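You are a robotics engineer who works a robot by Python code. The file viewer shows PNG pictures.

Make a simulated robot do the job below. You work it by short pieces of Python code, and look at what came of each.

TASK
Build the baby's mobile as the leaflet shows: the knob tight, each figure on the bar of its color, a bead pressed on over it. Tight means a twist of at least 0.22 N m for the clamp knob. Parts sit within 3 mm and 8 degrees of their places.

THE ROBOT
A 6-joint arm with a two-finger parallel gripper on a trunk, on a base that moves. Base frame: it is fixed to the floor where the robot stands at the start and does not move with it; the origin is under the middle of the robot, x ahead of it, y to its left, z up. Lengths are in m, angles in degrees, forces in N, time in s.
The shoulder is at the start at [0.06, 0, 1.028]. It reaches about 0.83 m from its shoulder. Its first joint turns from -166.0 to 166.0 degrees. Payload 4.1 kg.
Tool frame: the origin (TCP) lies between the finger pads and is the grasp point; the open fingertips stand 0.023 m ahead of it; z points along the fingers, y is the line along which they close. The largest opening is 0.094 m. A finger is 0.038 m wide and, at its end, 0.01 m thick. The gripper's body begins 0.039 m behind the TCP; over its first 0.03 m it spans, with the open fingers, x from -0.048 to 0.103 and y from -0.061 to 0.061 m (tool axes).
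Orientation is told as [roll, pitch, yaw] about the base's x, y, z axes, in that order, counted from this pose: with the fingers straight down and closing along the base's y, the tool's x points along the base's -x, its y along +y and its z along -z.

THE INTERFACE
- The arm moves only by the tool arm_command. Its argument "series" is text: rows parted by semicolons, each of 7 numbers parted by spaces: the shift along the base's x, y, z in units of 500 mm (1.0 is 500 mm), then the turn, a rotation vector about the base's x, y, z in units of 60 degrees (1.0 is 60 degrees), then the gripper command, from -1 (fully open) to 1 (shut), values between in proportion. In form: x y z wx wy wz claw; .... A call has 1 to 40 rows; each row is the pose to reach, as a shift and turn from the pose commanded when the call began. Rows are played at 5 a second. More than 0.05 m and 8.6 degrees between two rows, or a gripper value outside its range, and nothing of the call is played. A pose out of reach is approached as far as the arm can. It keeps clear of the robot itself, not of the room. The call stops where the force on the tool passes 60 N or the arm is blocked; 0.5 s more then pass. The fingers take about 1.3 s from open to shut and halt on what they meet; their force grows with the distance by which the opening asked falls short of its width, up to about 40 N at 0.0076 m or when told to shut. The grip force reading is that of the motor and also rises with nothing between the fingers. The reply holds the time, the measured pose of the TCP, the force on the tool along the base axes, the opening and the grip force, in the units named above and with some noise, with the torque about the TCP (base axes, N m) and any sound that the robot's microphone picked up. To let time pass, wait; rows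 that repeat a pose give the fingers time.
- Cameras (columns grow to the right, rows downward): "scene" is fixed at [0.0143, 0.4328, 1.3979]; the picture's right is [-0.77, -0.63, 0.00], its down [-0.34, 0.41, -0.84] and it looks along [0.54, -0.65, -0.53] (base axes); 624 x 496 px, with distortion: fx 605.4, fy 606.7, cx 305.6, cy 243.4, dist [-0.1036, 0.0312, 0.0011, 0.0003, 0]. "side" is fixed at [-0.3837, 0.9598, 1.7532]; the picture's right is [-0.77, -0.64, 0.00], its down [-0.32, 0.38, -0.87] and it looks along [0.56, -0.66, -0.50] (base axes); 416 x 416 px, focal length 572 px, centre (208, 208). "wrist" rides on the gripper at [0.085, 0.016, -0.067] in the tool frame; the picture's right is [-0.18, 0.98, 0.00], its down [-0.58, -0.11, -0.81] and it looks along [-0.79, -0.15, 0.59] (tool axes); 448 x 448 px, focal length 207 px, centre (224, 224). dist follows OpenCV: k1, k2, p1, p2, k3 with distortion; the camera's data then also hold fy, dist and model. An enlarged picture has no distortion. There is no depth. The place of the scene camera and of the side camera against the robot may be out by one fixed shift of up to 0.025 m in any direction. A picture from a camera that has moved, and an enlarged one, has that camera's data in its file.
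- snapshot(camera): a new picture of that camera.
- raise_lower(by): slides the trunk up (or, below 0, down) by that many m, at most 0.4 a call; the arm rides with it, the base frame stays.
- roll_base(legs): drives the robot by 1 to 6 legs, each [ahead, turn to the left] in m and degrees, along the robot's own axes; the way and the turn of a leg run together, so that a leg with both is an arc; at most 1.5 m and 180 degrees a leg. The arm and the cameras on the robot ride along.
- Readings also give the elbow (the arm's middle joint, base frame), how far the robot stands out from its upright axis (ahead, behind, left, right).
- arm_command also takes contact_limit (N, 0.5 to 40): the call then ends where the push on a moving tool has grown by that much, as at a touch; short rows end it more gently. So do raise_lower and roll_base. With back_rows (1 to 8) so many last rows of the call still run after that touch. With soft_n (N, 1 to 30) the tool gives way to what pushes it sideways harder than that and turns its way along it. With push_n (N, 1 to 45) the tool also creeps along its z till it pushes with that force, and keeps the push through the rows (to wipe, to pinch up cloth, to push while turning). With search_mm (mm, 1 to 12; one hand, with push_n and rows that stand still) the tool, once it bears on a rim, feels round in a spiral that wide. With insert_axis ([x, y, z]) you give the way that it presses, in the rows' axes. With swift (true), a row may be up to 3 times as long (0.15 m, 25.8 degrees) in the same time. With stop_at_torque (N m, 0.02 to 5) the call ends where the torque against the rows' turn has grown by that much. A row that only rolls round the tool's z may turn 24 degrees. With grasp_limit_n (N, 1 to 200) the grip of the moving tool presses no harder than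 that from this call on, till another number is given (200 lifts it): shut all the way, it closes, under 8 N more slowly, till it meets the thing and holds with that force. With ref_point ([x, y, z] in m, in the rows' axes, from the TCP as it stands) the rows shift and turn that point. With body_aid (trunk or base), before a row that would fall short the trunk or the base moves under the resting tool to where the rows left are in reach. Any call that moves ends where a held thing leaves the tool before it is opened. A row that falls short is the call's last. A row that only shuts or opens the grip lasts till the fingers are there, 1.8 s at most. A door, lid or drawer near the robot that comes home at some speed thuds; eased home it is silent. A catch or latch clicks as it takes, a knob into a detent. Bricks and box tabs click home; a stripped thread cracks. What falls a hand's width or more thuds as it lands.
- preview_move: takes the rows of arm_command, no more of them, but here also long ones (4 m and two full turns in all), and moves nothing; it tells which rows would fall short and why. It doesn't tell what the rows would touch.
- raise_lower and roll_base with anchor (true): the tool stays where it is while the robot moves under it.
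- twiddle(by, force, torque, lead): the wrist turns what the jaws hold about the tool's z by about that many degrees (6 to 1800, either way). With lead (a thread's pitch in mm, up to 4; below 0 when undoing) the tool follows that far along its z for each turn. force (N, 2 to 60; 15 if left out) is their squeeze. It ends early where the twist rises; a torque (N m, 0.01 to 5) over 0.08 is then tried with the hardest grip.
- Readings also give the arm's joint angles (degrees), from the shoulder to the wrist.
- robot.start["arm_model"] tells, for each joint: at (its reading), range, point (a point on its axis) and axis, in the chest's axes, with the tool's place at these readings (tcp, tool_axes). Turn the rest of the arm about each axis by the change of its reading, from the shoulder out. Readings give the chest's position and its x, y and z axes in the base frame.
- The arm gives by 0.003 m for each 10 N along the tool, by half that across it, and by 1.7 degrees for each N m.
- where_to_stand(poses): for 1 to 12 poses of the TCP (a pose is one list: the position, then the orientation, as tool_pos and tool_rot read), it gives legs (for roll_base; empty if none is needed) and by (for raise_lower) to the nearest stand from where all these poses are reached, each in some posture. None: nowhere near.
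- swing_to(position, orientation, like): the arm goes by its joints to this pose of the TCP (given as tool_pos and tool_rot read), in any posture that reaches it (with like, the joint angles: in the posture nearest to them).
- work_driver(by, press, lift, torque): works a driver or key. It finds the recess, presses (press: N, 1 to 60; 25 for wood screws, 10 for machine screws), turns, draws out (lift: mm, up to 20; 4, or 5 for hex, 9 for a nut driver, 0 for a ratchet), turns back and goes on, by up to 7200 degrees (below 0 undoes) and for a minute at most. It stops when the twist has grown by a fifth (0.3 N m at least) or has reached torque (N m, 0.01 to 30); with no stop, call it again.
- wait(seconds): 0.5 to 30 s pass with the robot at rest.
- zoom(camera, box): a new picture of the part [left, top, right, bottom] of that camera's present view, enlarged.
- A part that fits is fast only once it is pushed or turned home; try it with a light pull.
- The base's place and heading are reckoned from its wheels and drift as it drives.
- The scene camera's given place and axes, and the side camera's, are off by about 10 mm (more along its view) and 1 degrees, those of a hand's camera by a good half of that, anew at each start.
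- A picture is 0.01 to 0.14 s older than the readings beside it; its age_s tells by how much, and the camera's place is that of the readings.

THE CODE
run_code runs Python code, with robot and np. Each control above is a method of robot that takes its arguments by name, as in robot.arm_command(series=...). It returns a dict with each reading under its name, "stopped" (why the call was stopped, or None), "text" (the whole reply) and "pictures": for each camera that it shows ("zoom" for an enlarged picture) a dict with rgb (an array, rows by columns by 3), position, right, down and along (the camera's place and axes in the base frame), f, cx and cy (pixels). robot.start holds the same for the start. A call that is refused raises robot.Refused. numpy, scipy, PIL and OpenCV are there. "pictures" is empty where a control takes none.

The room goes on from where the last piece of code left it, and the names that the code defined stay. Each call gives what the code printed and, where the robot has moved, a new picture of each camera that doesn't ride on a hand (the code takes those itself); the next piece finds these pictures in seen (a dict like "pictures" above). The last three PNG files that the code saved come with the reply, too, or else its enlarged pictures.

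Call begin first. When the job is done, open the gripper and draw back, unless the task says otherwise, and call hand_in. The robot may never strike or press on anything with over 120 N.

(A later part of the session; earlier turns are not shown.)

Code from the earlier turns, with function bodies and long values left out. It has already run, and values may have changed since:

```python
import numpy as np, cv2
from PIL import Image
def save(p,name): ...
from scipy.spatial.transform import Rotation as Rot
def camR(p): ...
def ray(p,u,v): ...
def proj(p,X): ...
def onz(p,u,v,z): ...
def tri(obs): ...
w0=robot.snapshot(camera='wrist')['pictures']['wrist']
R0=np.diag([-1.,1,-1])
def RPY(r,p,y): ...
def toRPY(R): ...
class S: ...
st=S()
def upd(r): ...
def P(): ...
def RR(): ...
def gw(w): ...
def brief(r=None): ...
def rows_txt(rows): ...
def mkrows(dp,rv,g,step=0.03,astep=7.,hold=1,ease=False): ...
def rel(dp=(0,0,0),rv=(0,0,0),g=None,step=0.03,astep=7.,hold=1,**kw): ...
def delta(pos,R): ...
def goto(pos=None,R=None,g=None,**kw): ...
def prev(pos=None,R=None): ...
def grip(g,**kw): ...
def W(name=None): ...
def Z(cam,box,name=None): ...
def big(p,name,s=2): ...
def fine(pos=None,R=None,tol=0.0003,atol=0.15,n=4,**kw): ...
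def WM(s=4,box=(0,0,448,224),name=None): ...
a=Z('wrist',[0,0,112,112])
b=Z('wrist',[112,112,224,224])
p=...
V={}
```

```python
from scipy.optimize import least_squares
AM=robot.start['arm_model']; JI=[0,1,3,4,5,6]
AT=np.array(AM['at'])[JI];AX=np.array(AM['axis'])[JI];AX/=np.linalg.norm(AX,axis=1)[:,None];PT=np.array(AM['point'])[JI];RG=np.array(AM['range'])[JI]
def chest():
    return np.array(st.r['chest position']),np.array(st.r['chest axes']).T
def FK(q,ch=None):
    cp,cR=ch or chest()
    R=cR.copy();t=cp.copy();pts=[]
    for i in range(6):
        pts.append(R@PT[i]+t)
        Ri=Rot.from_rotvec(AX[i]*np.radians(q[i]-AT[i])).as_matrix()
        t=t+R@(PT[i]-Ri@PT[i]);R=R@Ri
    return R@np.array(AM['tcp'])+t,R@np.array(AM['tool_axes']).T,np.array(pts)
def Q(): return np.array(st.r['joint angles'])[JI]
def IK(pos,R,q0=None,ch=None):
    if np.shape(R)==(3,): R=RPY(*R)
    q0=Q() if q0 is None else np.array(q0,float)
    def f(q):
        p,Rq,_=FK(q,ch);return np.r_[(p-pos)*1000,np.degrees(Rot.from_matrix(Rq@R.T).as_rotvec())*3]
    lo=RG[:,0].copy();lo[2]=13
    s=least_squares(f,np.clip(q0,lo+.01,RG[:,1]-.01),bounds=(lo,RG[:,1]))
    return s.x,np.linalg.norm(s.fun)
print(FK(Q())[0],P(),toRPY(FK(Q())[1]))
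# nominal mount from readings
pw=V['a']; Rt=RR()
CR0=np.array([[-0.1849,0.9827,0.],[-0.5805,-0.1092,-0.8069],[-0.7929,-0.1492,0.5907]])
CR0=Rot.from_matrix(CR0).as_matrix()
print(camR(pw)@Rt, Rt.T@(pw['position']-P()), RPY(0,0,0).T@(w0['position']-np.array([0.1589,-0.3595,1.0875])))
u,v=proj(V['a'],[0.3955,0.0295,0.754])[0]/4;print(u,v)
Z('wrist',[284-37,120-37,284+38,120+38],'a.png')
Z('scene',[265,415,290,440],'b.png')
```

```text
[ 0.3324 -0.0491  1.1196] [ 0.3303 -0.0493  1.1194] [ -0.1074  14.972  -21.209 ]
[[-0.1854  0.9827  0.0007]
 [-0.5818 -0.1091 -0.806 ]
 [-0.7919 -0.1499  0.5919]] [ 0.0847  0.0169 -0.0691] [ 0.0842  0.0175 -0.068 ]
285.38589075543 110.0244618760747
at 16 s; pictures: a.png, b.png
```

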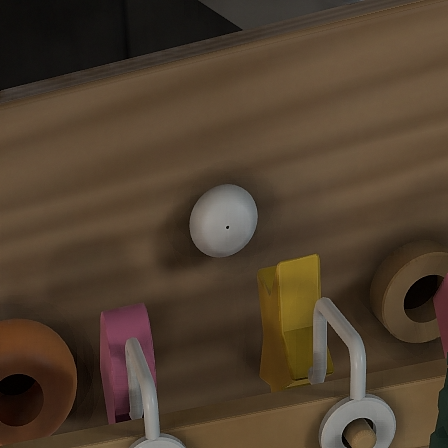

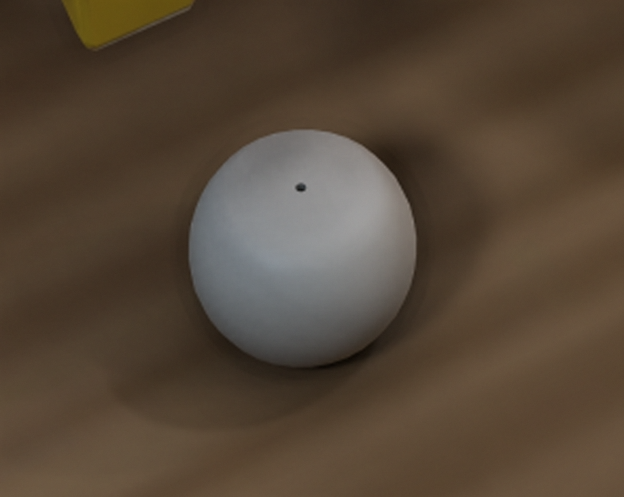

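```python
def TR(yaw,pitch=0,roll=0):
    # pitch>0: fingers lean toward the camera's side (back), about the yawed y axis
    return RPY(roll,pitch,yaw)
CP0=np.array([0.085,0.016,-0.067])
def viewpos(T,R,z,uv=(224,130)):
    d=R@CR0.T@np.array([(uv[0]-224)/206.8,(uv[1]-224)/206.8,1])
    off=R@CP0; cz=z+off[2]; s=(T[2]-cz)/d[2]
    return np.array(T)-d*s-off
occ=np.zeros((448,448),np.uint8)
for poly in ([[0,448],[0,290],[50,240],[100,180],[120,155],[138,158],[167,205],[160,248],[310,230],[310,170],[322,118],[352,118],[400,170],[448,200],[448,448]],):
    cv2.fillPoly(occ,[np.array(poly,np.int32)],1)
def visible(u,v): return 8<u<440 and 8<v<440 and not occ[int(v),int(u)]
def zat(cam,u,v,s=6,name=None):
    w,h={'wrist':(448,448),'scene':(624,496),'side':(416,416)}[cam]
    bw,bh=int(round(w/s)),int(round(h/s))
    l=int(np.clip(round(u-bw/2),0,w-bw));t=int(np.clip(round(v-bh/2),0,h-bh))
    return Z(cam,[l,t,l+bw,t+bh],name)
def finddot(p,X,rad=0.008):
    c=proj(p,X)[0]; dist=(np.array(X)-p['position'])@p['along']; rp=p['f']*rad/dist
    im=p['rgb'].astype(np.float32); g=im.mean(2); sat=(im.max(2)-im.min(2))/(im.max(2)+1)
    sg=max(1.0,rp*0.055)
    lb=cv2.GaussianBlur(g,(0,0),sg*3); dog=(lb-cv2.GaussianBlur(g,(0,0),sg*.8))/(lb+1)
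    white=((sat<0.16)&(g>70)).astype(np.uint8)
    k=int(sg*3)*2+1
    white=cv2.morphologyEx(white,cv2.MORPH_CLOSE,cv2.getStructuringElement(cv2.MORPH_ELLIPSE,(k,k)))
    k=int(rp*.2)*2+1
    white=cv2.erode(white,cv2.getStructuringElement(cv2.MORPH_ELLIPSE,(k,k)))
    yy,xx=np.mgrid[:g.shape[0],:g.shape[1]]
    m=dog*white*(np.hypot(xx-c[0],yy-c[1])<rp*p.get('srch',2.2))
    y,x=np.unravel_index(m.argmax(),m.shape)
    if m[y,x]<0.03: return None
    k=int(sg*2)+1; w=np.clip(dog[y-k:y+k+1,x-k:x+k+1]-0.3*m[y,x],0,None)
    if w.shape!=(2*k+1,2*k+1): return None
    return (x+0.5+(w.sum(0)*np.arange(-k,k+1)).sum()/w.sum(), y+0.5+(w.sum(1)*np.arange(-k,k+1)).sum()/w.sum(), m[y,x])
BE=dict(b1=[0.566,-0.203,0.76],b2=[0.53,-0.185,0.76],b3=[0.399,0.028,0.76],b4=[0.533,0.086,0.76],b5=[0.96,-0.06,0.76],b6=[0.95,-0.105,0.76])
OBS=[];POSES=[]
def observe():
    w=W();POSES.append(w);out=[]
    for k,X in BE.items():
        if (np.array(X)-w['position'])@w['along']<0.05: continue
        u,v=proj(w,X)[0]
        if not visible(u,v): continue
        p=zat('wrist',u,v); d=finddot(p,X)
        if d: OBS.append((k,p,d[0],d[1])); out.append((k,np.round(np.array(d[:2])-proj(p,X)[0],0).tolist(),round(float(d[2]),2)))
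    return out
print(observe())
plan=[]
for yaw,pitch,roll,z,uv in [(-21,0,0,1.08,(224,120)),(-21,-15,0,1.08,(224,90)),(-21,30,0,1.08,(224,170)),(-60,20,15,1.08,(224,150)),(-100,15,0,1.08,(224,130)),(-130,10,-10,1.08,(240,100)),(-70,0,-15,1.08,(200,100)),(20,20,-15,1.08,(224,150)),(60,15,0,1.08,(224,130)),(100,10,10,1.08,(224,100)),(30,0,15,1.08,(224,100))]:
    R=TR(yaw,pitch,roll);pos=viewpos([0.5,-0.13,0.76],R,z,uv);q,e=IK(pos,R);print(yaw,pitch,roll,pos,q.round(0),round(e,1));plan.append((pos,R))
```

```text
[('b1', [-12.0, -25.0], 0.32), ('b3', [-5.0, 49.0], 0.45)]
-21 0 0 [ 0.4051 -0.0715  1.08  ] [ 12.  -2. 113.   0.  69.   9.] 0.0
-21 -15 0 [ 0.3559 -0.0603  1.08  ] [ 10. -20. 130.  -3.  55.  13.] 0.0
-21 30 0 [ 0.4898 -0.0896  1.08  ] [ 13.  31.  73.   4. 106.   8.] 0.0
-60 20 15 [ 0.437 -0.115  1.08 ] [ 27.   9. 102.  24.  78.  28.] 0.0
-100 15 0 [ 0.5281 -0.0983  1.08  ] [17. 21. 84. 15. 77. 79.] 0.0
-130 10 -10 [ 0.5461 -0.1394  1.08  ] [ 21.  29.  72.  13.  85. 107.] 0.0
-70 0 -15 [ 0.6124 -0.0057  1.08  ] [ -1.  49.  40.  -5. 106.  70.] 0.0
20 20 -15 [ 0.4134 -0.0479  1.08  ] [ -2.   6. 107. -21.  83. -15.] 0.0
60 15 0 [ 0.4628 -0.1502  1.08  ] [ 15.  13.  95. -15.  76. -71.] 0.0
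100 10 10 [ 0.5435 -0.1402  1.08  ] [  12.   29.   73.  -13.   84. -109.] 0.0
30 0 15 [ 0.4675 -0.2302  1.08  ] [ 32.  26.  77.   7.  90. -63.] 0.0
at 16 s; pictures: 064_zoom.png, 065_zoom.png, 066_zoom.png
```

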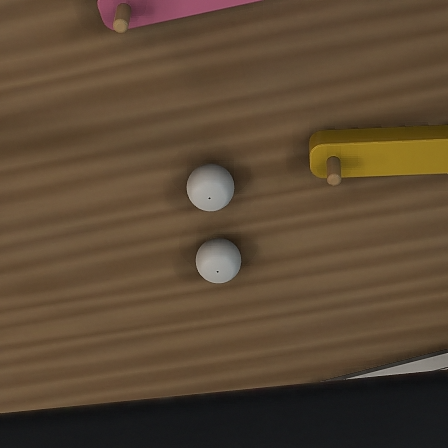

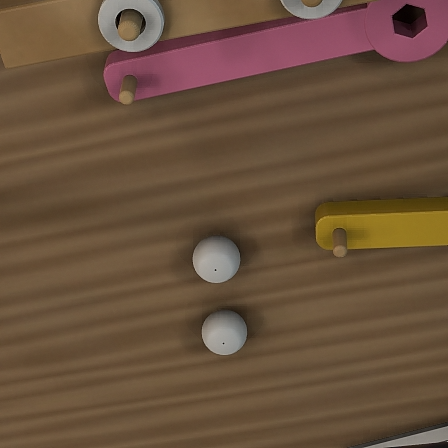

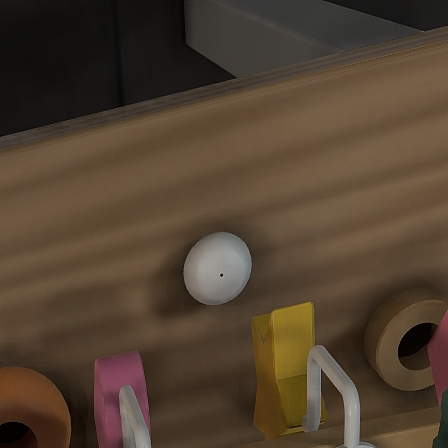

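```python
p=OBS[0][1]
BE['b1']=onz(p,218,272,0.76);BE['b2']=onz(p,210,198.5,0.76);BE['b3']=onz(OBS[1][1],OBS[1][2],OBS[1][3],0.76)
print(BE)
OBS.clear();POSES.clear()
print(observe())
for pos,R in plan[:6]:
    r=goto(pos,R,hold=3);brief(r)
    if r['stopped']:break
    print(observe())
save(POSES[-1],'a.png')
```

```text
{'b1': array([ 0.5901, -0.2196,  0.76  ]), 'b2': array([ 0.5511, -0.2005,  0.76  ]), 'b3': array([0.4119, 0.0215, 0.76  ]), 'b4': [0.533, 0.086, 0.76], 'b5': [0.96, -0.06, 0.76], 'b6': [0.95, -0.105, 0.76]}
[('b1', [-0.0, -0.0], 0.23), ('b2', [-0.0, -0.0], 0.32), ('b3', [0.0, 0.0], 0.5)]
t=17.3 pos=[0.4061, -0.0728, 1.0794] rot=[0.2, 0.0, -21.0] F=[0.38, -0.02, -0.57] T=[0.02, 0.0, 0.0] w=0.0939 gf=0.0 J=[12.1, -2.1, 0.0, 112.8, 0.4, 69.3, 8.8] | joints allow a turn about the tool's z of: [160.0, -180.0]
[('b1', [-7.0, -7.0], 0.34), ('b2', [-8.0, -8.0], 0.32), ('b4', [-5.0, 58.0], 0.41)]
t=18.8 pos=[0.3562, -0.0597, 1.0785] rot=[0.3, -14.9, -21.0] F=[-0.19, -0.09, -0.18] T=[0.0, -0.01, 0.0] w=0.0939 gf=0.0 J=[9.8, -20.0, 0.0, 130.3, -3.3, 55.0, 12.7] | joints allow a turn about the tool's z of: [160.0, -180.0]
[('b1', [-1.0, -4.0], 0.29), ('b2', [-2.0, -3.0], 0.26)]
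t=20.9 pos=[0.4902, -0.0873, 1.084] rot=[-0.1, 30.0, -21.0] F=[0.14, -0.29, 0.06] T=[0.04, -0.04, 0.01] w=0.0939 gf=0.0 J=[13.1, 30.7, 0.0, 72.6, 3.9, 106.5, 7.9] | joints allow a turn about the tool's z of: [160.0, -180.0]
[('b1', [-11.0, -10.0], 0.36), ('b2', [-12.0, -12.0], 0.38)]
t=23.0 pos=[0.4358, -0.1164, 1.0782] rot=[15.0, 20.0, -60.0] F=[-0.02, 0.36, 0.26] T=[0.02, 0.01, -0.01] w=0.0939 gf=0.1 J=[27.5, 9.2, 0.0, 102.6, 23.9, 78.0, 28.1] | joints allow a turn about the tool's z of: [140.0, -200.0]
[('b1', [15.0, 3.0], 0.34), ('b2', [14.0, 2.0], 0.36), ('b3', [18.0, -5.0], 0.53)]
t=24.9 pos=[0.5276, -0.0994, 1.0819] rot=[0.2, 14.8, -99.9] F=[0.03, 0.17, 0.05] T=[0.02, -0.01, 0.0] w=0.0939 gf=0.0 J=[17.3, 21.2, 0.0, 84.1, 15.1, 77.1, 78.9] | joints allow a turn about the tool's z of: [90.0, -250.0]
[('b1', [8.0, 2.0], 0.43), ('b2', [7.0, 2.0], 0.42), ('b3', [7.0, 3.0], 0.56)]
t=26.6 pos=[0.546, -0.1386, 1.0785] rot=[-10.1, 10.2, -130.2] F=[-0.07, -0.51, 0.29] T=[0.0, 0.02, 0.01] w=0.0939 gf=0.0 J=[20.4, 29.6, 0.0, 72.0, 13.0, 84.9, 107.0] | joints allow a turn about the tool's z of: [60.0, -280.0]
[('b1', [20.0, -9.0], 0.46), ('b2', [18.0, -8.0], 0.46), ('b3', [14.0, -9.0], 0.5)]
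at 27 s; pictures: scene, side, a.png
```

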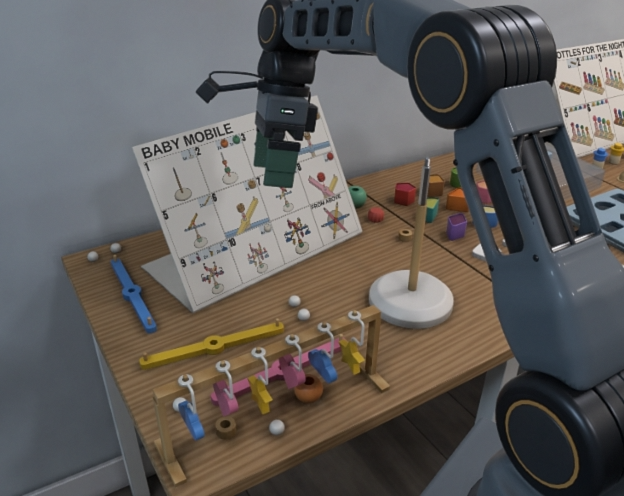

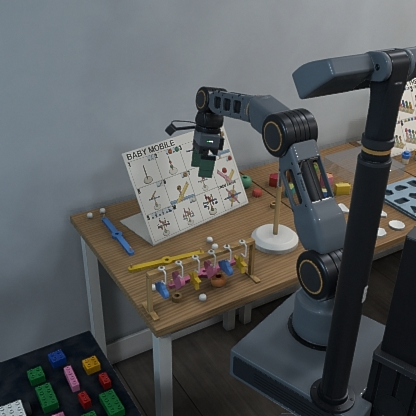

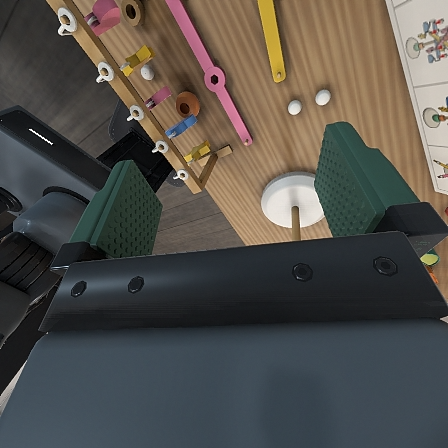

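```python
for pos,R in plan[6:]:
    r=goto(pos,R,hold=3);brief(r)
    if r['stopped']:break
    print(observe())
# relation between reported camera place and tool_pos
A=[];b=[]
for w in POSES:
    Rt=camR(w).T@CR0
    A.append(np.c_[Rt,np.eye(3)]);b.append(w['position']-w['tp'])
    print(np.degrees(Rot.from_matrix(Rt@w['tR'].T).as_rotvec()).round(2),end=' ')
A=np.vstack(A);b=np.concatenate(b);x=np.linalg.lstsq(A,b,rcond=None)[0];print('\n',x*1000,((A@x-b)*1000).round(2))
```

```text
t=29.1 pos=[0.6127, -0.006, 1.0791] rot=[-14.9, -0.1, -69.8] F=[-0.04, -0.09, 0.21] T=[0.0, -0.03, 0.01] w=0.0939 gf=0.1 J=[-1.0, 48.7, 0.0, 40.1, -5.2, 105.2, 70.1] | joints allow a turn about the tool's z of: [100.0, -240.0]
[('b1', [-14.0, -1.0], 0.33), ('b2', [-14.0, -0.0], 0.3)]
t=32.6 pos=[0.4136, -0.0494, 1.0809] rot=[-15.3, 19.9, 20.1] F=[-0.29, 0.04, 0.11] T=[-0.01, -0.02, 0.01] w=0.0939 gf=0.0 J=[-2.2, 5.9, 0.0, 106.3, -20.7, 82.7, -15.1] | joints allow a turn about the tool's z of: [180.0, -150.0]
[('b1', [-15.0, -28.0], 0.25), ('b2', [-16.0, -30.0], 0.32)]
t=34.5 pos=[0.4633, -0.1485, 1.0798] rot=[-0.1, 15.3, 59.7] F=[0.18, -0.18, 0.21] T=[0.04, -0.01, 0.0] w=0.0939 gf=0.1 J=[14.2, 13.6, 0.0, 94.9, -15.2, 76.2, -69.7] | joints allow a turn about the tool's z of: [240.0, -100.0]
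[('b1', [-10.0, -47.0], 0.48), ('b2', [-7.0, -50.0], 0.45), ('b3', [-1.0, 9.0], 0.04), ('b4', [-34.0, -6.0], 0.34)]
t=36.5 pos=[0.5423, -0.1404, 1.0803] rot=[10.2, 9.7, 100.2] F=[0.27, -0.07, 0.03] T=[-0.02, 0.0, 0.01] w=0.0939 gf=0.0 J=[11.7, 28.6, 0.0, 73.0, -12.8, 84.5, -109.1] | joints allow a turn about the tool's z of: [280.0, -60.0]
[('b3', [29.0, -37.0], 0.27), ('b4', [-26.0, -28.0], 0.35)]
t=39.3 pos=[0.4691, -0.2304, 1.0797] rot=[15.0, 0.0, 29.7] F=[-0.13, -0.13, -0.07] T=[-0.03, 0.0, -0.01] w=0.0939 gf=0.1 J=[32.0, 26.8, 0.0, 76.0, 6.9, 90.5, -62.6] | joints allow a turn about the tool's z of: [230.0, -110.0]
[('b1', [-1.0, -29.0], 0.4), ('b2', [1.0, -33.0], 0.43), ('b4', [-15.0, 19.0], 0.32)]
[ 0.    0.1  -0.02] [ 0.1  -0.04 -0.01] [ 0.01 -0.12  0.04] [-0.01  0.01  0.11] [-0.   -0.08  0.05] [0.09 0.14 0.17] [ 0.16 -0.04 -0.02] [-0.05  0.02 -0.08] [ 0.05  0.15 -0.15] [-0.19 -0.11  0.09] [-0.08 -0.01 -0.05] [-0.1   0.14  0.17] 
 [ 85.3776  15.7377 -69.5766   0.1473   0.3718  -2.2629] [-0.56 -0.56 -1.5   1.25 -0.57  0.7  -0.33 -0.76 -1.38  0.43  1.78  0.75 -1.79  0.52 -0.42  0.99 -0.97  0.9  -0.02 -0.26  1.    0.94 -0.31  0.7  -1.19 -0.15
  0.58  0.47  0.23 -0.28  0.53  0.81 -0.43 -0.72  0.24 -0.62]
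at 39 s; pictures: scene, side, 128_zoom.png, 129_zoom.png, 130_zoom.png
```

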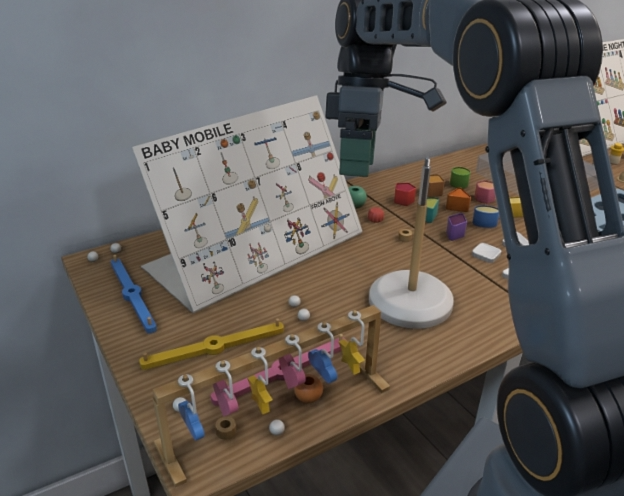

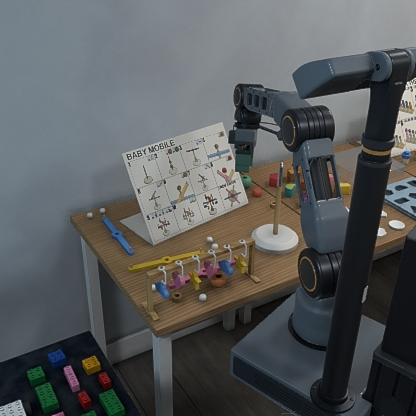

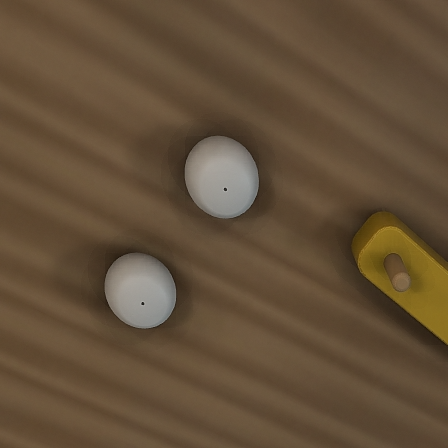

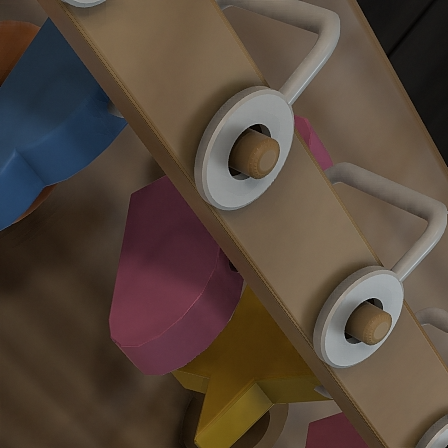

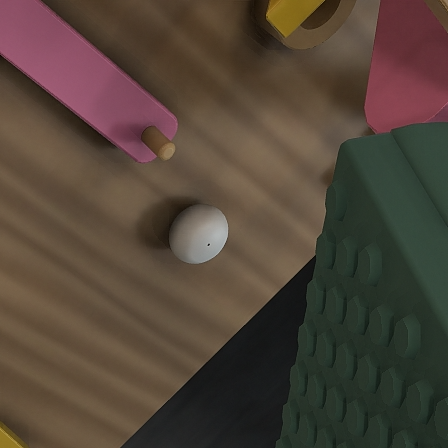

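```python
good=[o for o in OBS if not (o[0]=='b3' and (np.allclose(o[1]['tp'],POSES[9]['tp']) ))]
names=['b1','b2','b3','b4']
def fit(src,good,show=True):
    def model(x,p):
        dR=Rot.from_rotvec(x[3:6]).as_matrix()
        if src=='cam': Rt=camR(p).T@CR0; t=p['position']-Rt@CP0
        elif src=='mix': Rt=camR(p).T@CR0; t=p['tp']
        else: Rt=p['tR'];t=p['tp']
        return t+Rt@(CP0+x[:3]), dR@CR0@Rt.T
    def f(x):
        out=[]
        for k,p,u,v in good:
            c,Rc=model(x,p);X=x[6+3*names.index(k):9+3*names.index(k)];y=Rc@(X-c)
            out+=[(y[0]/y[2]-(u-p['cx'])/p['f'])*y[2]*1000,(y[1]/y[2]-(v-p['cy'])/p['f'])*y[2]*1000]
        return np.array(out)
    x0=np.r_[np.zeros(6),np.concatenate([BE[k] for k in names])]
    s=least_squares(f,x0,loss='soft_l1',f_scale=0.3,x_scale=0.001)
    print(src,'median',np.median(abs(s.fun)).round(3),s.x[:3]*1000,np.degrees(s.x[3:6]),s.x[6:].reshape(-1,3))
    if show:
        for o,e in zip(good,s.fun.reshape(-1,2)): print(o[0],o[1]['tp'],e.round(2))
    return s.x
xc=fit('cam',good);xt=fit('tool',good,False);xm=fit('mix',good,False)
```

```text
cam median 0.378 [-11.6882   1.0905   2.2487] [ 0.1607  1.0651 -0.1053] [[ 0.5832 -0.2227  0.7749]
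 [ 0.5461 -0.204   0.7749]
 [ 0.4147  0.0095  0.7746]
 [ 0.5487  0.0686  0.774 ]]
b1 [ 0.3303 -0.0493  1.1194] [ 0.69 -0.05]
b2 [ 0.3303 -0.0493  1.1194] [0.62 0.02]
b3 [ 0.3303 -0.0493  1.1194] [-0.42  0.17]
b1 [ 0.4061 -0.0728  1.0794] [0.31 0.64]
b2 [ 0.4061 -0.0728  1.0794] [0.14 0.68]
b4 [ 0.4061 -0.0728  1.0794] [-0.07  0.11]
b1 [ 0.3562 -0.0597  1.0785] [-1.03 -0.05]
b2 [ 0.3562 -0.0597  1.0785] [-1.28 -0.11]
b1 [ 0.4902 -0.0873  1.084 ] [-0.05 -0.48]
b2 [ 0.4902 -0.0873  1.084 ] [ 0.09 -0.51]
b1 [ 0.4358 -0.1164  1.0782] [-1.64 -0.92]
b2 [ 0.4358 -0.1164  1.0782] [-1.8  -1.09]
b3 [ 0.4358 -0.1164  1.0782] [-2.69 -1.68]
b1 [ 0.5276 -0.0994  1.0819] [ 1.11 -0.15]
b2 [ 0.5276 -0.0994  1.0819] [ 0.87 -0.35]
b3 [ 0.5276 -0.0994  1.0819] [ 0.45 -0.34]
b1 [ 0.546  -0.1386  1.0785] [0.58 0.32]
b2 [ 0.546  -0.1386  1.0785] [0.25 0.41]
b3 [ 0.546  -0.1386  1.0785] [0.18 1.13]
b1 [ 0.6127 -0.006   1.0791] [-0.07  0.29]
b2 [ 0.6127 -0.006   1.0791] [-0.14  0.23]
b1 [ 0.4136 -0.0494  1.0809] [-0.21  0.41]
b2 [ 0.4136 -0.0494  1.0809] [-0.3   0.46]
b1 [ 0.4633 -0.1485  1.0798] [0.39 0.12]
b2 [ 0.4633 -0.1485  1.0798] [0.19 0.23]
b4 [ 0.4633 -0.1485  1.0798] [0.07 0.38]
b3 [ 0.5423 -0.1404  1.0803] [-0.37  0.36]
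b4 [ 0.5423 -0.1404  1.0803] [-0.96 -0.39]
b1 [ 0.4691 -0.2304  1.0797] [-0.07 -0.54]
b2 [ 0.4691 -0.2304  1.0797] [-0.21 -0.53]
b4 [ 0.4691 -0.2304  1.0797] [ 0.84 -0.68]
tool median 0.219 [-8.6427 -5.0547 -2.8651] [ 0.0611  0.3247 -0.3295] [[ 0.584  -0.2239  0.7754]
 [ 0.5465 -0.2051  0.7755]
 [ 0.4136  0.0102  0.7759]
 [ 0.5481  0.0693  0.7772]]
mix median 0.317 [-7.3372 -2.9353 -0.7722] [ 0.4525  0.4986 -0.1994] [[ 0.584  -0.2236  0.7765]
 [ 0.5466 -0.2049  0.7762]
 [ 0.4139  0.0098  0.7761]
 [ 0.5481  0.0689  0.7771]]
at 39 s; pictures: none, as the robot has not moved
```

```python
print(P(),toRPY(RR()))
for i in range(3):
    r=upd(robot.wait(seconds=0.5)); w=W(); Rt=camR(w).T@CR0
    print(P(),r['tool_rot'],w['position'],(Rt.T@(w['position']-P()))*1000,toRPY(Rt),r['chest position'],r['robot x, y, heading'])
print(POSES[-1]['position'],toRPY(camR(POSES[-1]).T@CR0))
def jac(q):
    p,R,_=FK(q);J=np.zeros((6,6))
    for i in range(6):
        d=np.zeros(6);d[i]=0.01;p2,R2,_=FK(q+d);J[:3,i]=(p2-p)/0.01*1000;J[3:,i]=np.degrees(Rot.from_matrix(R2@R.T).as_rotvec())/0.01
    return J
A=[];b=[]
for w in POSES:
    q,e=IK(w['tp'],w['tR'],q0=[15,10,90,0,80,-toRPY(w['tR'])[2]-15]);w['q']=q
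    Rt=camR(w).T@CR0;J=jac(q)
    A.append(np.c_[Rt,J[:3]]);b.append((w['position']-w['tp']-Rt@CP0)*1000)
    A.append(np.c_[np.zeros((3,3)),J[3:]*5]);b.append(5*np.degrees(Rot.from_matrix(Rt@w['tR'].T).as_rotvec()))
    print(q.round(1),b[-2].round(2),(b[-1]/5).round(2))
A=np.vstack(A);b=np.concatenate(b);x=np.linalg.lstsq(A,b,rcond=None)[0];print(x,np.std(A@x-b),np.std(b))
```

```text
[ 0.4691 -0.2304  1.0797] [15.   0.  29.7]
[ 0.4692 -0.2303  1.0797] [15.0, 0.0, 29.8] [ 0.3976 -0.2751  1.1496] [ 84.6241  14.9949 -68.0731] [14.9712  0.1798 29.9337] [0.0012, 0.0007, 1.0276] [0.002, 0.0021, -0.1]
[ 0.4692 -0.2303  1.0796] [15.0, 0.0, 29.8] [ 0.3976 -0.2751  1.1496] [ 84.6235  15.0251 -68.1697] [14.9718  0.1795 29.9346] [0.0012, 0.0007, 1.0276] [0.002, 0.0021, -0.1]
[ 0.4692 -0.2303  1.0796] [15.0, 0.0, 29.8] [ 0.3976 -0.2751  1.1496] [ 84.6235  15.0251 -68.1697] [14.9718  0.1795 29.9346] [0.0012, 0.0007, 1.0276] [0.002, 0.0021, -0.1]
[ 0.3975 -0.2751  1.1496] [14.9816  0.1719 29.8703]
[ 12.   -9.6 114.4   2.2  89.9   8.8] [0.9  0.58 1.83] [ 0.    0.1  -0.02]
[ 12.1  -2.2 112.8   0.2  69.4   8.8] [-1.56  0.82 -0.38] [ 0.1  -0.04 -0.01]
[ 10.1 -19.9 130.4  -3.   54.8  12.3] [-0.59  1.24  1.5 ] [ 0.01 -0.12  0.04]
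[ 13.1  30.4  72.7   4.  106.6   8. ] [ 0.52 -1.99 -0.6 ] [-0.01  0.01  0.11]
[ 27.6   9.  102.8  23.8  78.1  28. ] [ 1.37 -1.01  0.56] [-0.   -0.08  0.05]
[17.5 21.  84.2 15.1 77.1 78.7] [-1.15  1.1  -0.58] [0.09 0.14 0.17]
[ 20.5  29.3  72.3  13.   84.8 106.9] [ 0.26  0.43 -0.65] [ 0.16 -0.04 -0.02]
[ -0.9  48.6  40.2  -5.1 105.2  70. ] [-0.54  1.19 -0.41] [-0.05  0.02 -0.08]
[ -2.    5.4 106.8 -20.8  82.6 -15.4] [ 1.68  1.1  -0.32] [ 0.05  0.15 -0.15]
[ 14.3  13.5  95.  -15.2  76.2 -69.8] [0.06 0.3  0.61] [-0.19 -0.11  0.09]
[  11.9   28.5   73.2  -12.8   84.4 -109.3] [ 0.31 -0.27  0.68] [-0.08 -0.01 -0.05]
[ 32.2  26.6  76.3   7.   90.4 -62.6] [ 1.   -0.85  0.78] [-0.1   0.14  0.17]
[ 0.3095 -0.2313 -1.2733 -0.0477  0.1225  0.0012  0.002  -0.0823  0.0262] 0.682104311399995 0.7394191982213197
at 41 s; pictures: scene, side
```

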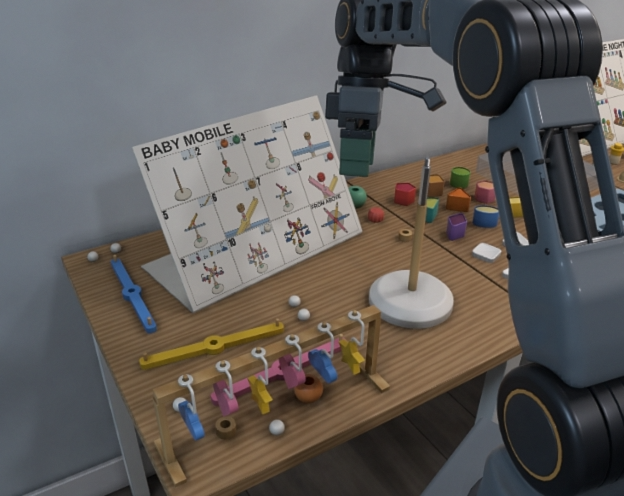

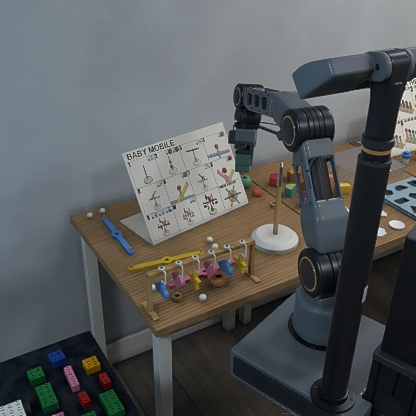

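```python
for k,i in zip(names,range(4)): BE[k]=xt[6+3*i:9+3*i]
brief(goto([0.47,-0.13,1.06],TR(-21,10),hold=3))
def dots():
    w=W();u,v=proj(w,(BE['b1']+BE['b2'])/2)[0];p=zat('wrist',u,v)
    o=[]
    for k in('b1','b2'):
        d=finddot(p,BE[k]);o.append([(d[0]-p['cx'])/p['f'],(d[1]-p['cy'])/p['f']])
    return np.array(o),p
d0,p0=dots();P0=P();cum=np.zeros(3)
def pred(c): 
    y=(np.array([BE['b1'],BE['b2']])-p0['position']-c)@camR(p0).T;return y[:,:2]/y[:,2:],y[:,2:]
for dp in [(1,0,0),(1,0,0),(-2,0,0),(0,1,0),(0,.3,0),(0,.3,0),(0,-1.6,0),(5,0,0),(5,0,0),(10,0,0),(-20,0,0),(0,20,0),(0,-20,0),(0,0,30),(0,0,-30)]:
    dp=np.array(dp)/1000;cum+=dp;rel(dp,hold=3);d,p=dots();a,z=pred(cum);a0,_=pred(np.zeros(3))
    print(cum*1000,'tool err',((P()-P0-cum)*1000).round(1),st.r['tool_rot'],'cam err',((p['position']-p0['position']-cum)*1000).round(1),'img err',(((d-d0)-(a-a0))*z*1000).mean(0).round(2),Q())
```

```text
t=43.1 pos=[0.4676, -0.1296, 1.06] rot=[-0.1, 10.1, -21.0] F=[0.3, -0.15, 0.06] T=[0.02, 0.01, 0.01] w=0.0939 gf=0.0 J=[17.8, 17.8, 0.0, 91.9, 0.4, 80.3, 3.1] | joints allow a turn about the tool's z of: [170.0, -170.0]
[1. 0. 0.] tool err [ 1.4 -0.9  0.2] [-0.1, 10.0, -21.0] cam err [0.6 0.5 0.8] img err [-0.33 -0.29] [17.8 18.1 91.6  0.5 80.4  3. ]
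[2. 0. 0.] tool err [ 0.4 -0.9  0.3] [-0.1, 10.0, -21.0] cam err [-0.5  0.5  0.9] img err [0.24 0.44] [17.8 18.1 91.6  0.5 80.4  3. ]
[0. 0. 0.] tool err [-0.3  0.5  0.1] [-0.1, 10.0, -21.0] cam err [-0.4  1.2  1.5] img err [-0.16  0.07] [17.8 17.8 91.9  0.5 80.3  3. ]
[0. 1. 0.] tool err [ 1.1 -0.3 -0.2] [-0.1, 10.0, -21.0] cam err [0.9 0.6 1.3] img err [-0.02 -0.26] [17.7 17.8 91.9  0.5 80.3  3.1]
[0.  1.3 0. ] tool err [1.6 1.2 0.9] [-0.1, 10.0, -21.0] cam err [-0.2  0.1  0.1] img err [-0.37  0.04] [17.6 17.7 92.   0.5 80.3  3.2]
[0.  1.6 0. ] tool err [1.6 0.9 0.8] [-0.1, 10.0, -21.0] cam err [-0.1 -0.2  0.1] img err [-0.14 -0.06] [17.6 17.8 92.   0.5 80.3  3.2]
[ 0. -0.  0.] tool err [-0.2  0.   1.8] [-0.1, 10.0, -21.0] cam err [-0.8  2.1  0.8] img err [-0.13 -0.4 ] [17.8 17.8 91.8  0.5 80.5  3. ]
[ 5. -0.  0.] tool err [ 1.2 -0.3  1.7] [-0.1, 10.0, -21.0] cam err [0.5 0.5 1.9] img err [-0.63 -1.23] [17.6 18.8 90.4  0.5 80.9  3.2]
[10. -0.  0.] tool err [ 1.6 -0.8  0.8] [-0.1, 10.0, -21.0] cam err [1.8 0.1 1.5] img err [-0.36 -1.19] [17.5 19.7 89.2  0.5 81.2  3.3]
[20. -0.  0.] tool err [ 2.3 -0.7 -0.5] [-0.1, 10.0, -21.0] cam err [ 2.1  1.6 -0.5] img err [-1.27 -1.01] [17.  21.5 86.8  0.6 81.8  3.8]
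[ 0. -0.  0.] tool err [2.  0.4 0.7] [-0.1, 10.0, -21.0] cam err [1.1 1.9 1.5] img err [-1.26 -1.31] [17.7 17.9 91.6  0.5 80.5  3.1]
[ 0. 20.  0.] tool err [2.8 0.4 0.7] [-0.1, 10.0, -21.0] cam err [3.7 0.6 1. ] img err [-1.87 -1.93] [15.3 17.2 92.6  0.9 80.2  5.4]
[0. 0. 0.] tool err [ 1.9 -0.6 -0.7] [-0.1, 10.0, -21.0] cam err [ 1.4 -0.5  0.6] img err [-0.02 -1.3 ] [17.9 18.1 91.6  0.4 80.4  2.9]
[ 0.  0. 30.] tool err [0.8 0.  0.7] [-0.1, 10.0, -21.0] cam err [0.5 0.1 1. ] img err [-0.25 -0.57] [17.8 16.9 88.1  0.4 85.1  3. ]
[0. 0. 0.] tool err [0.4 0.2 1. ] [-0.1, 10.0, -21.0] cam err [1.5 0.5 1.9] img err [-1.09 -0.31] [17.7 17.9 91.8  0.5 80.4  3.1]
at 57 s; pictures: scene, side, 180_zoom.png, 183_zoom.png, 186_zoom.png
```

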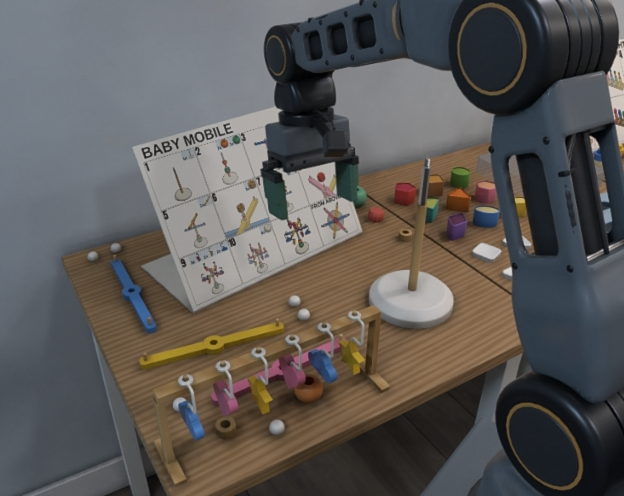

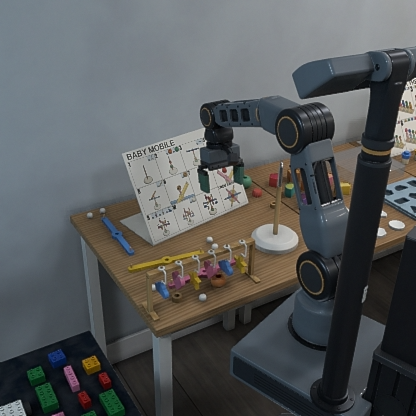

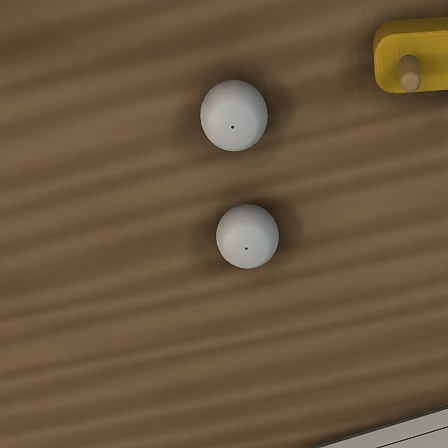

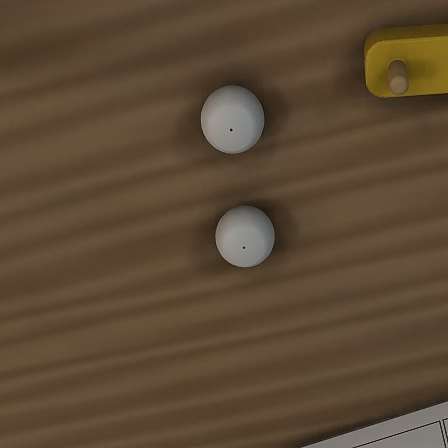

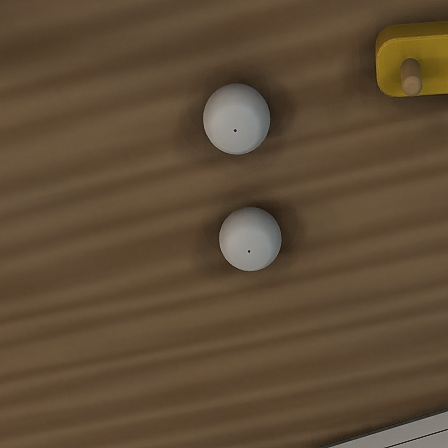

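```python
def toolpose(p):
    Rc=camR(p).T@CR0; Rt=p['tR']
    R=Rot.from_matrix([Rc,Rt]).mean(weights=[0.3,0.7]).as_matrix()
    return (p['tp']+p['position']-Rc@CP0)/2,R
def fit2(good):
    def f(x):
        out=[];dR=Rot.from_rotvec(x[3:6]).as_matrix()
        for k,p,u,v in good:
            t,Rt=toolpose(p);c=t+Rt@(CP0+x[:3]);Rc=dR@CR0@Rt.T
            X=x[6+3*names.index(k):9+3*names.index(k)];y=Rc@(X-c)
            out+=[(y[0]/y[2]-(u-p['cx'])/p['f'])*y[2]*1000,(y[1]/y[2]-(v-p['cy'])/p['f'])*y[2]*1000]
        out+=list((x[8::3]-x[8::3].mean())*3000)
        return np.array(out)
    s=least_squares(f,xt,x_scale=0.001);C=np.linalg.inv(s.jac.T@s.jac)*np.var(s.fun)*2
    print(np.std(s.fun).round(3),s.x[:3]*1000,np.degrees(s.x[3:6]),s.x[6:].reshape(-1,3),np.sqrt(np.diag(C))[:9]*1000);return s.x
x2=fit2(good)
FI={}
for wd in (0.06,0.03,0.0):
    r=grip(gw(wd));r=upd(robot.wait(seconds=0.5));FI[r['width']]=WM(4,(112,100,336,260));print(r['width'],r['grip_force'])
ks=list(FI)
for k,n in zip(ks,'abc'): save(FI[k],n+'.png')
```

```text
0.38 [-9.7152 -3.1474  0.5258] [ 0.1605  0.555  -0.2498] [[ 0.5834 -0.2232  0.775 ]
 [ 0.5462 -0.2045  0.775 ]
 [ 0.4144  0.0097  0.775 ]
 [ 0.5484  0.069   0.775 ]] [0.7781 1.2664 0.9617 2.0943 2.6907 1.8891 0.3212 0.3101 0.4904]
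0.0602 0.1
0.0301 0.0
0.0 31.1
at 62 s; pictures: scene, side, a.png, b.png, c.png
```

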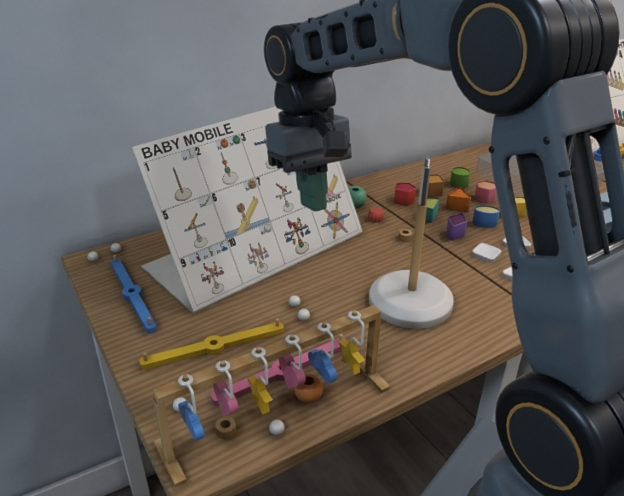

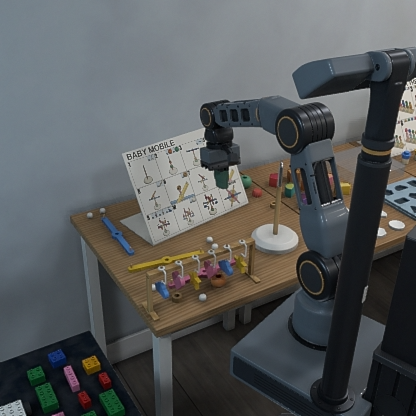

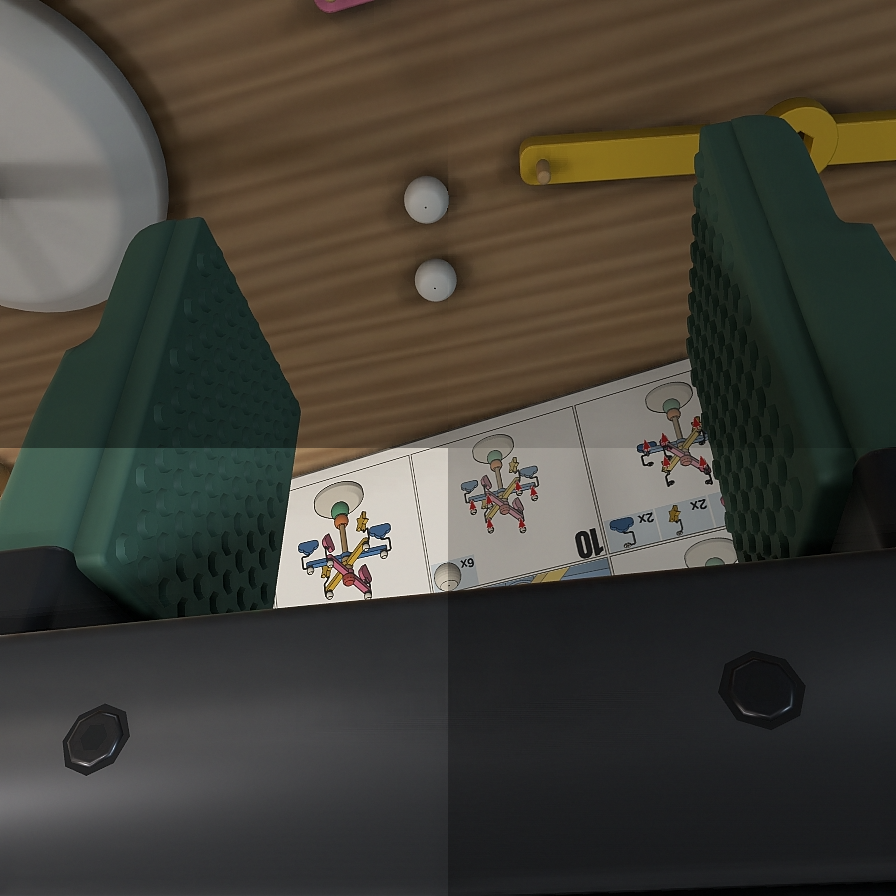

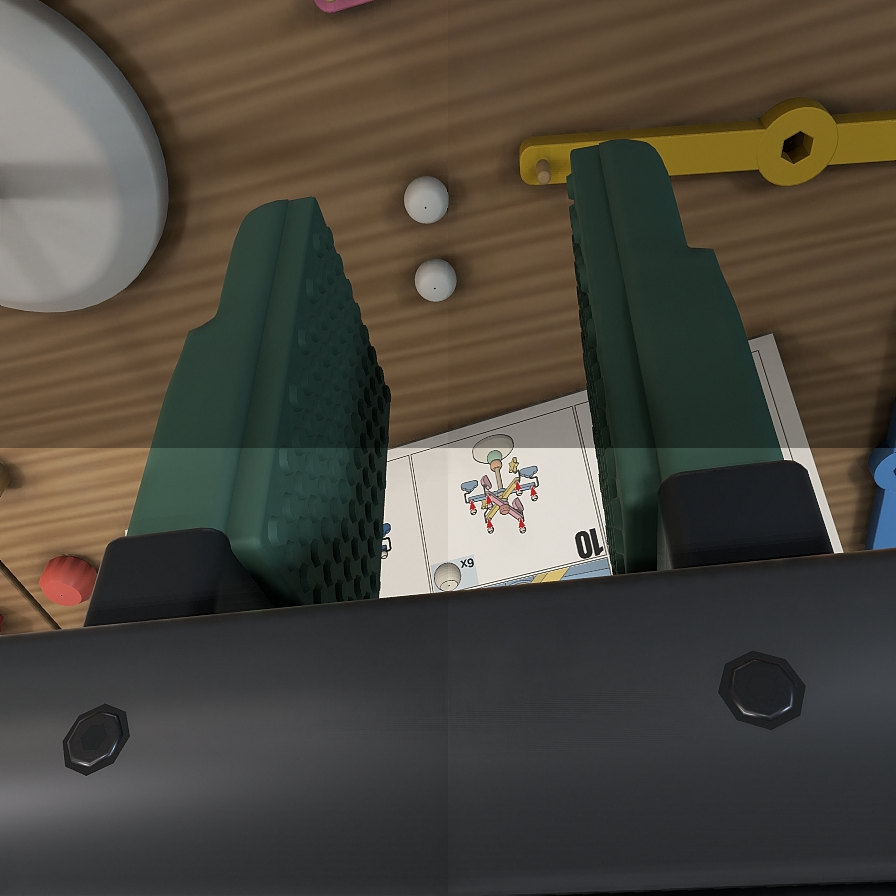

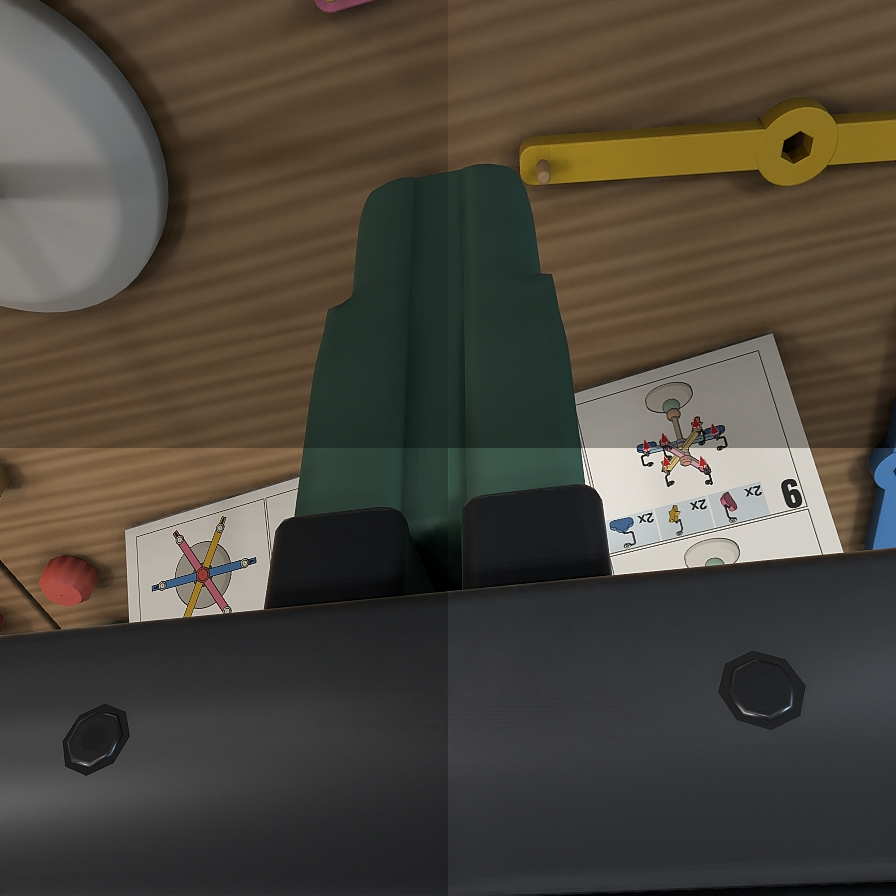

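```python
FO=[('s',1,0.0602,871,223),('s',1,0.0301,713,249),('s',1,0.0,552,273),('s',-1,0.0602,66,351),('s',-1,0.0301,190,332),('s',-1,0.0,328,309),
('t',1,0.0602,701,126),('t',1,0.0301,571,150),('t',-1,0.0602,202,217),('t',-1,0.0301,314,198),('f',-1,0.0602,299,402),('f',-1,0.0301,390,392)]
pf=FI[0.0602]
def fit3(good):
    def f(x):
        out=[];dR=Rot.from_rotvec(x[3:6]).as_matrix()
        for k,p,u,v in good:
            t,Rt=toolpose(p);c=t+Rt@(CP0+x[:3]);Rc=dR@CR0@Rt.T
            X=x[6+3*names.index(k):9+3*names.index(k)];y=Rc@(X-c)
            out+=[(y[0]/y[2]-(u-p['cx'])/p['f'])*y[2]*1000/0.8,(y[1]/y[2]-(v-p['cy'])/p['f'])*y[2]*1000/0.8]
        out+=list((x[8:18:3]-x[8:18:3].mean())*3000)
        xs,ys,zs,xt_,yt,zt_=x[18:24]
        for k,s,w,u,v in FO:
            X={'s':[xs,s*(w/2+ys),zs],'t':[xt_,s*(w/2+yt),zt_],'f':[-xt_,s*(w/2+yt),zt_]}[k]
            y=dR@CR0@(np.array(X)-CP0-x[:3])
            out+=[(y[0]/y[2]*pf['f']+pf['cx']-u)/1.5,(y[1]/y[2]*pf['f']+pf['cy']-v)/1.5]
        out+=[(zt_-0.0225)/0.0007,(xt_-0.0183)/0.001]
        return np.array(out)
    s=least_squares(f,np.r_[x2,0.019,0.014,0.003,0.019,0,0.023],x_scale=0.001);C=np.linalg.inv(s.jac.T@s.jac)
    print(np.std(s.fun).round(3),s.x[:3]*1000,np.degrees(s.x[3:6]),s.x[6:18].reshape(-1,3),s.x[18:]*1000,np.sqrt(np.diag(C))[:9]*1000,s.fun[-26:].round(1));return s.x
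x3=fit3(good)
brief(grip(-1))
```

```text
0.708 [-11.2178  -3.8191  -0.5842] [-0.0862  0.5682 -0.3856] [[ 0.5832 -0.2234  0.7749]
 [ 0.546  -0.2046  0.775 ]
 [ 0.4146  0.0098  0.775 ]
 [ 0.5488  0.0689  0.775 ]] [18.9871 12.0236 -0.3603 17.7004  0.6098 22.7476] [0.5022 0.1088 0.7735 1.3501 0.9144 1.2577 0.3892 0.3819 0.7351] [ 0.7  0.  -3.1  0.   1.3  0.3 -0.5  0.   1.1 -0.7 -2.   0.5  1.3  0.1  0.1  0.1  0.7  0.   1.8 -1.1 -0.6  1.4 -0.6 -0.5  0.4 -0.6]
t=64.3 pos=[0.4679, -0.1292, 1.0615] rot=[-0.1, 10.0, -21.0] F=[0.0, 0.09, -0.07] T=[0.0, 0.01, 0.0] w=0.0938 gf=0.1 J=[17.7, 17.8, 0.0, 91.8, 0.5, 80.5, 3.1] | joints allow a turn about the tool's z of: [170.0, -170.0]
at 64 s; pictures: scene, side
```

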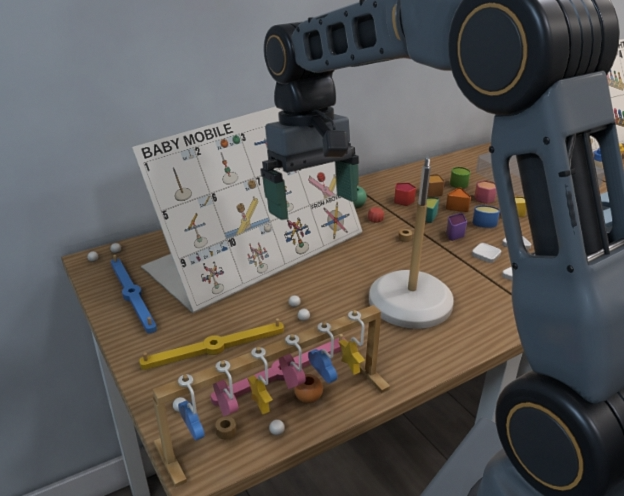

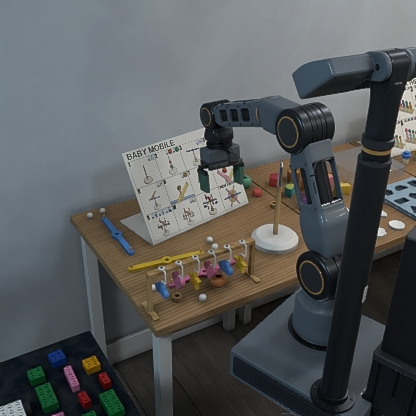

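```python
CP=CP0+x3[:3]; CR=Rot.from_rotvec(x3[3:6]).as_matrix()@CR0
def cal(p):
    if p.get('cal'): return p
    q=dict(p);q['cal']=True
    if p['cam']=='wrist':
        t,R=toolpose(p);q['T']=t;q['R']=R;q['position']=t+R@CP;M=CR@R.T;q['right'],q['down'],q['along']=M
    elif p['cam'] in FIX:
        q['position']=FIX[p['cam']][0];q['right'],q['down'],q['along']=FIX[p['cam']][1]
    return q
FIX={}
def view(name,pos,R,box=(0,0,448,224),s=4,fn=None):
    r=goto(pos,R,hold=3);brief(r)
    V[name]=cal(WM(s,box,fn));return V[name]
V['a']=cal(V['a'])
for pos,R in [([0.50,-0.42,1.10],TR(-30,5)),([0.40,-0.33,1.09],TR(-30,20))]:
    print(IK(pos,R))
goto([0.47,-0.2,1.11],TR(-25,5))
view('r1',[0.50,-0.42,1.10],TR(-30,0),fn='a.png')
view('r2',[0.40,-0.34,1.08],TR(-70,15),fn='b.png');
```

```text
(array([ 43.4506,  61.1532,  13.    ,  -1.2452, 107.7487, -13.8392]), np.float64(12.940603085339928))
(array([ 42.7   ,  31.5094,  67.7632,  -4.3769, 100.2448, -12.734 ]), np.float64(1.7105106069215466e-13))
t=67.6 pos=[0.498, -0.4128, 1.1011] rot=[0.1, 0.2, -29.8] F=[-0.4, 0.0, -0.4] T=[0.0, -0.03, -0.01] w=0.0938 gf=0.0 J=[43.2, 61.6, 0.0, 11.5, 0.0, 107.2, -13.4] | out of reach, approached as far as the arm can: row 8 (row 8: the arm is stretched; short by 0.007 m and 0.0 degrees) | joints allow a turn about the tool's z of: [180.0, -160.0]
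t=69.9 pos=[0.4012, -0.3378, 1.0785] rot=[-0.2, 15.1, -70.2] F=[-0.37, 0.45, 0.15] T=[-0.01, -0.01, 0.0] w=0.0938 gf=0.0 J=[46.9, 29.5, 0.0, 72.2, 5.8, 92.3, 22.8] | joints allow a turn about the tool's z of: [150.0, -190.0]
at 70 s; pictures: scene, side, a.png, b.png
```

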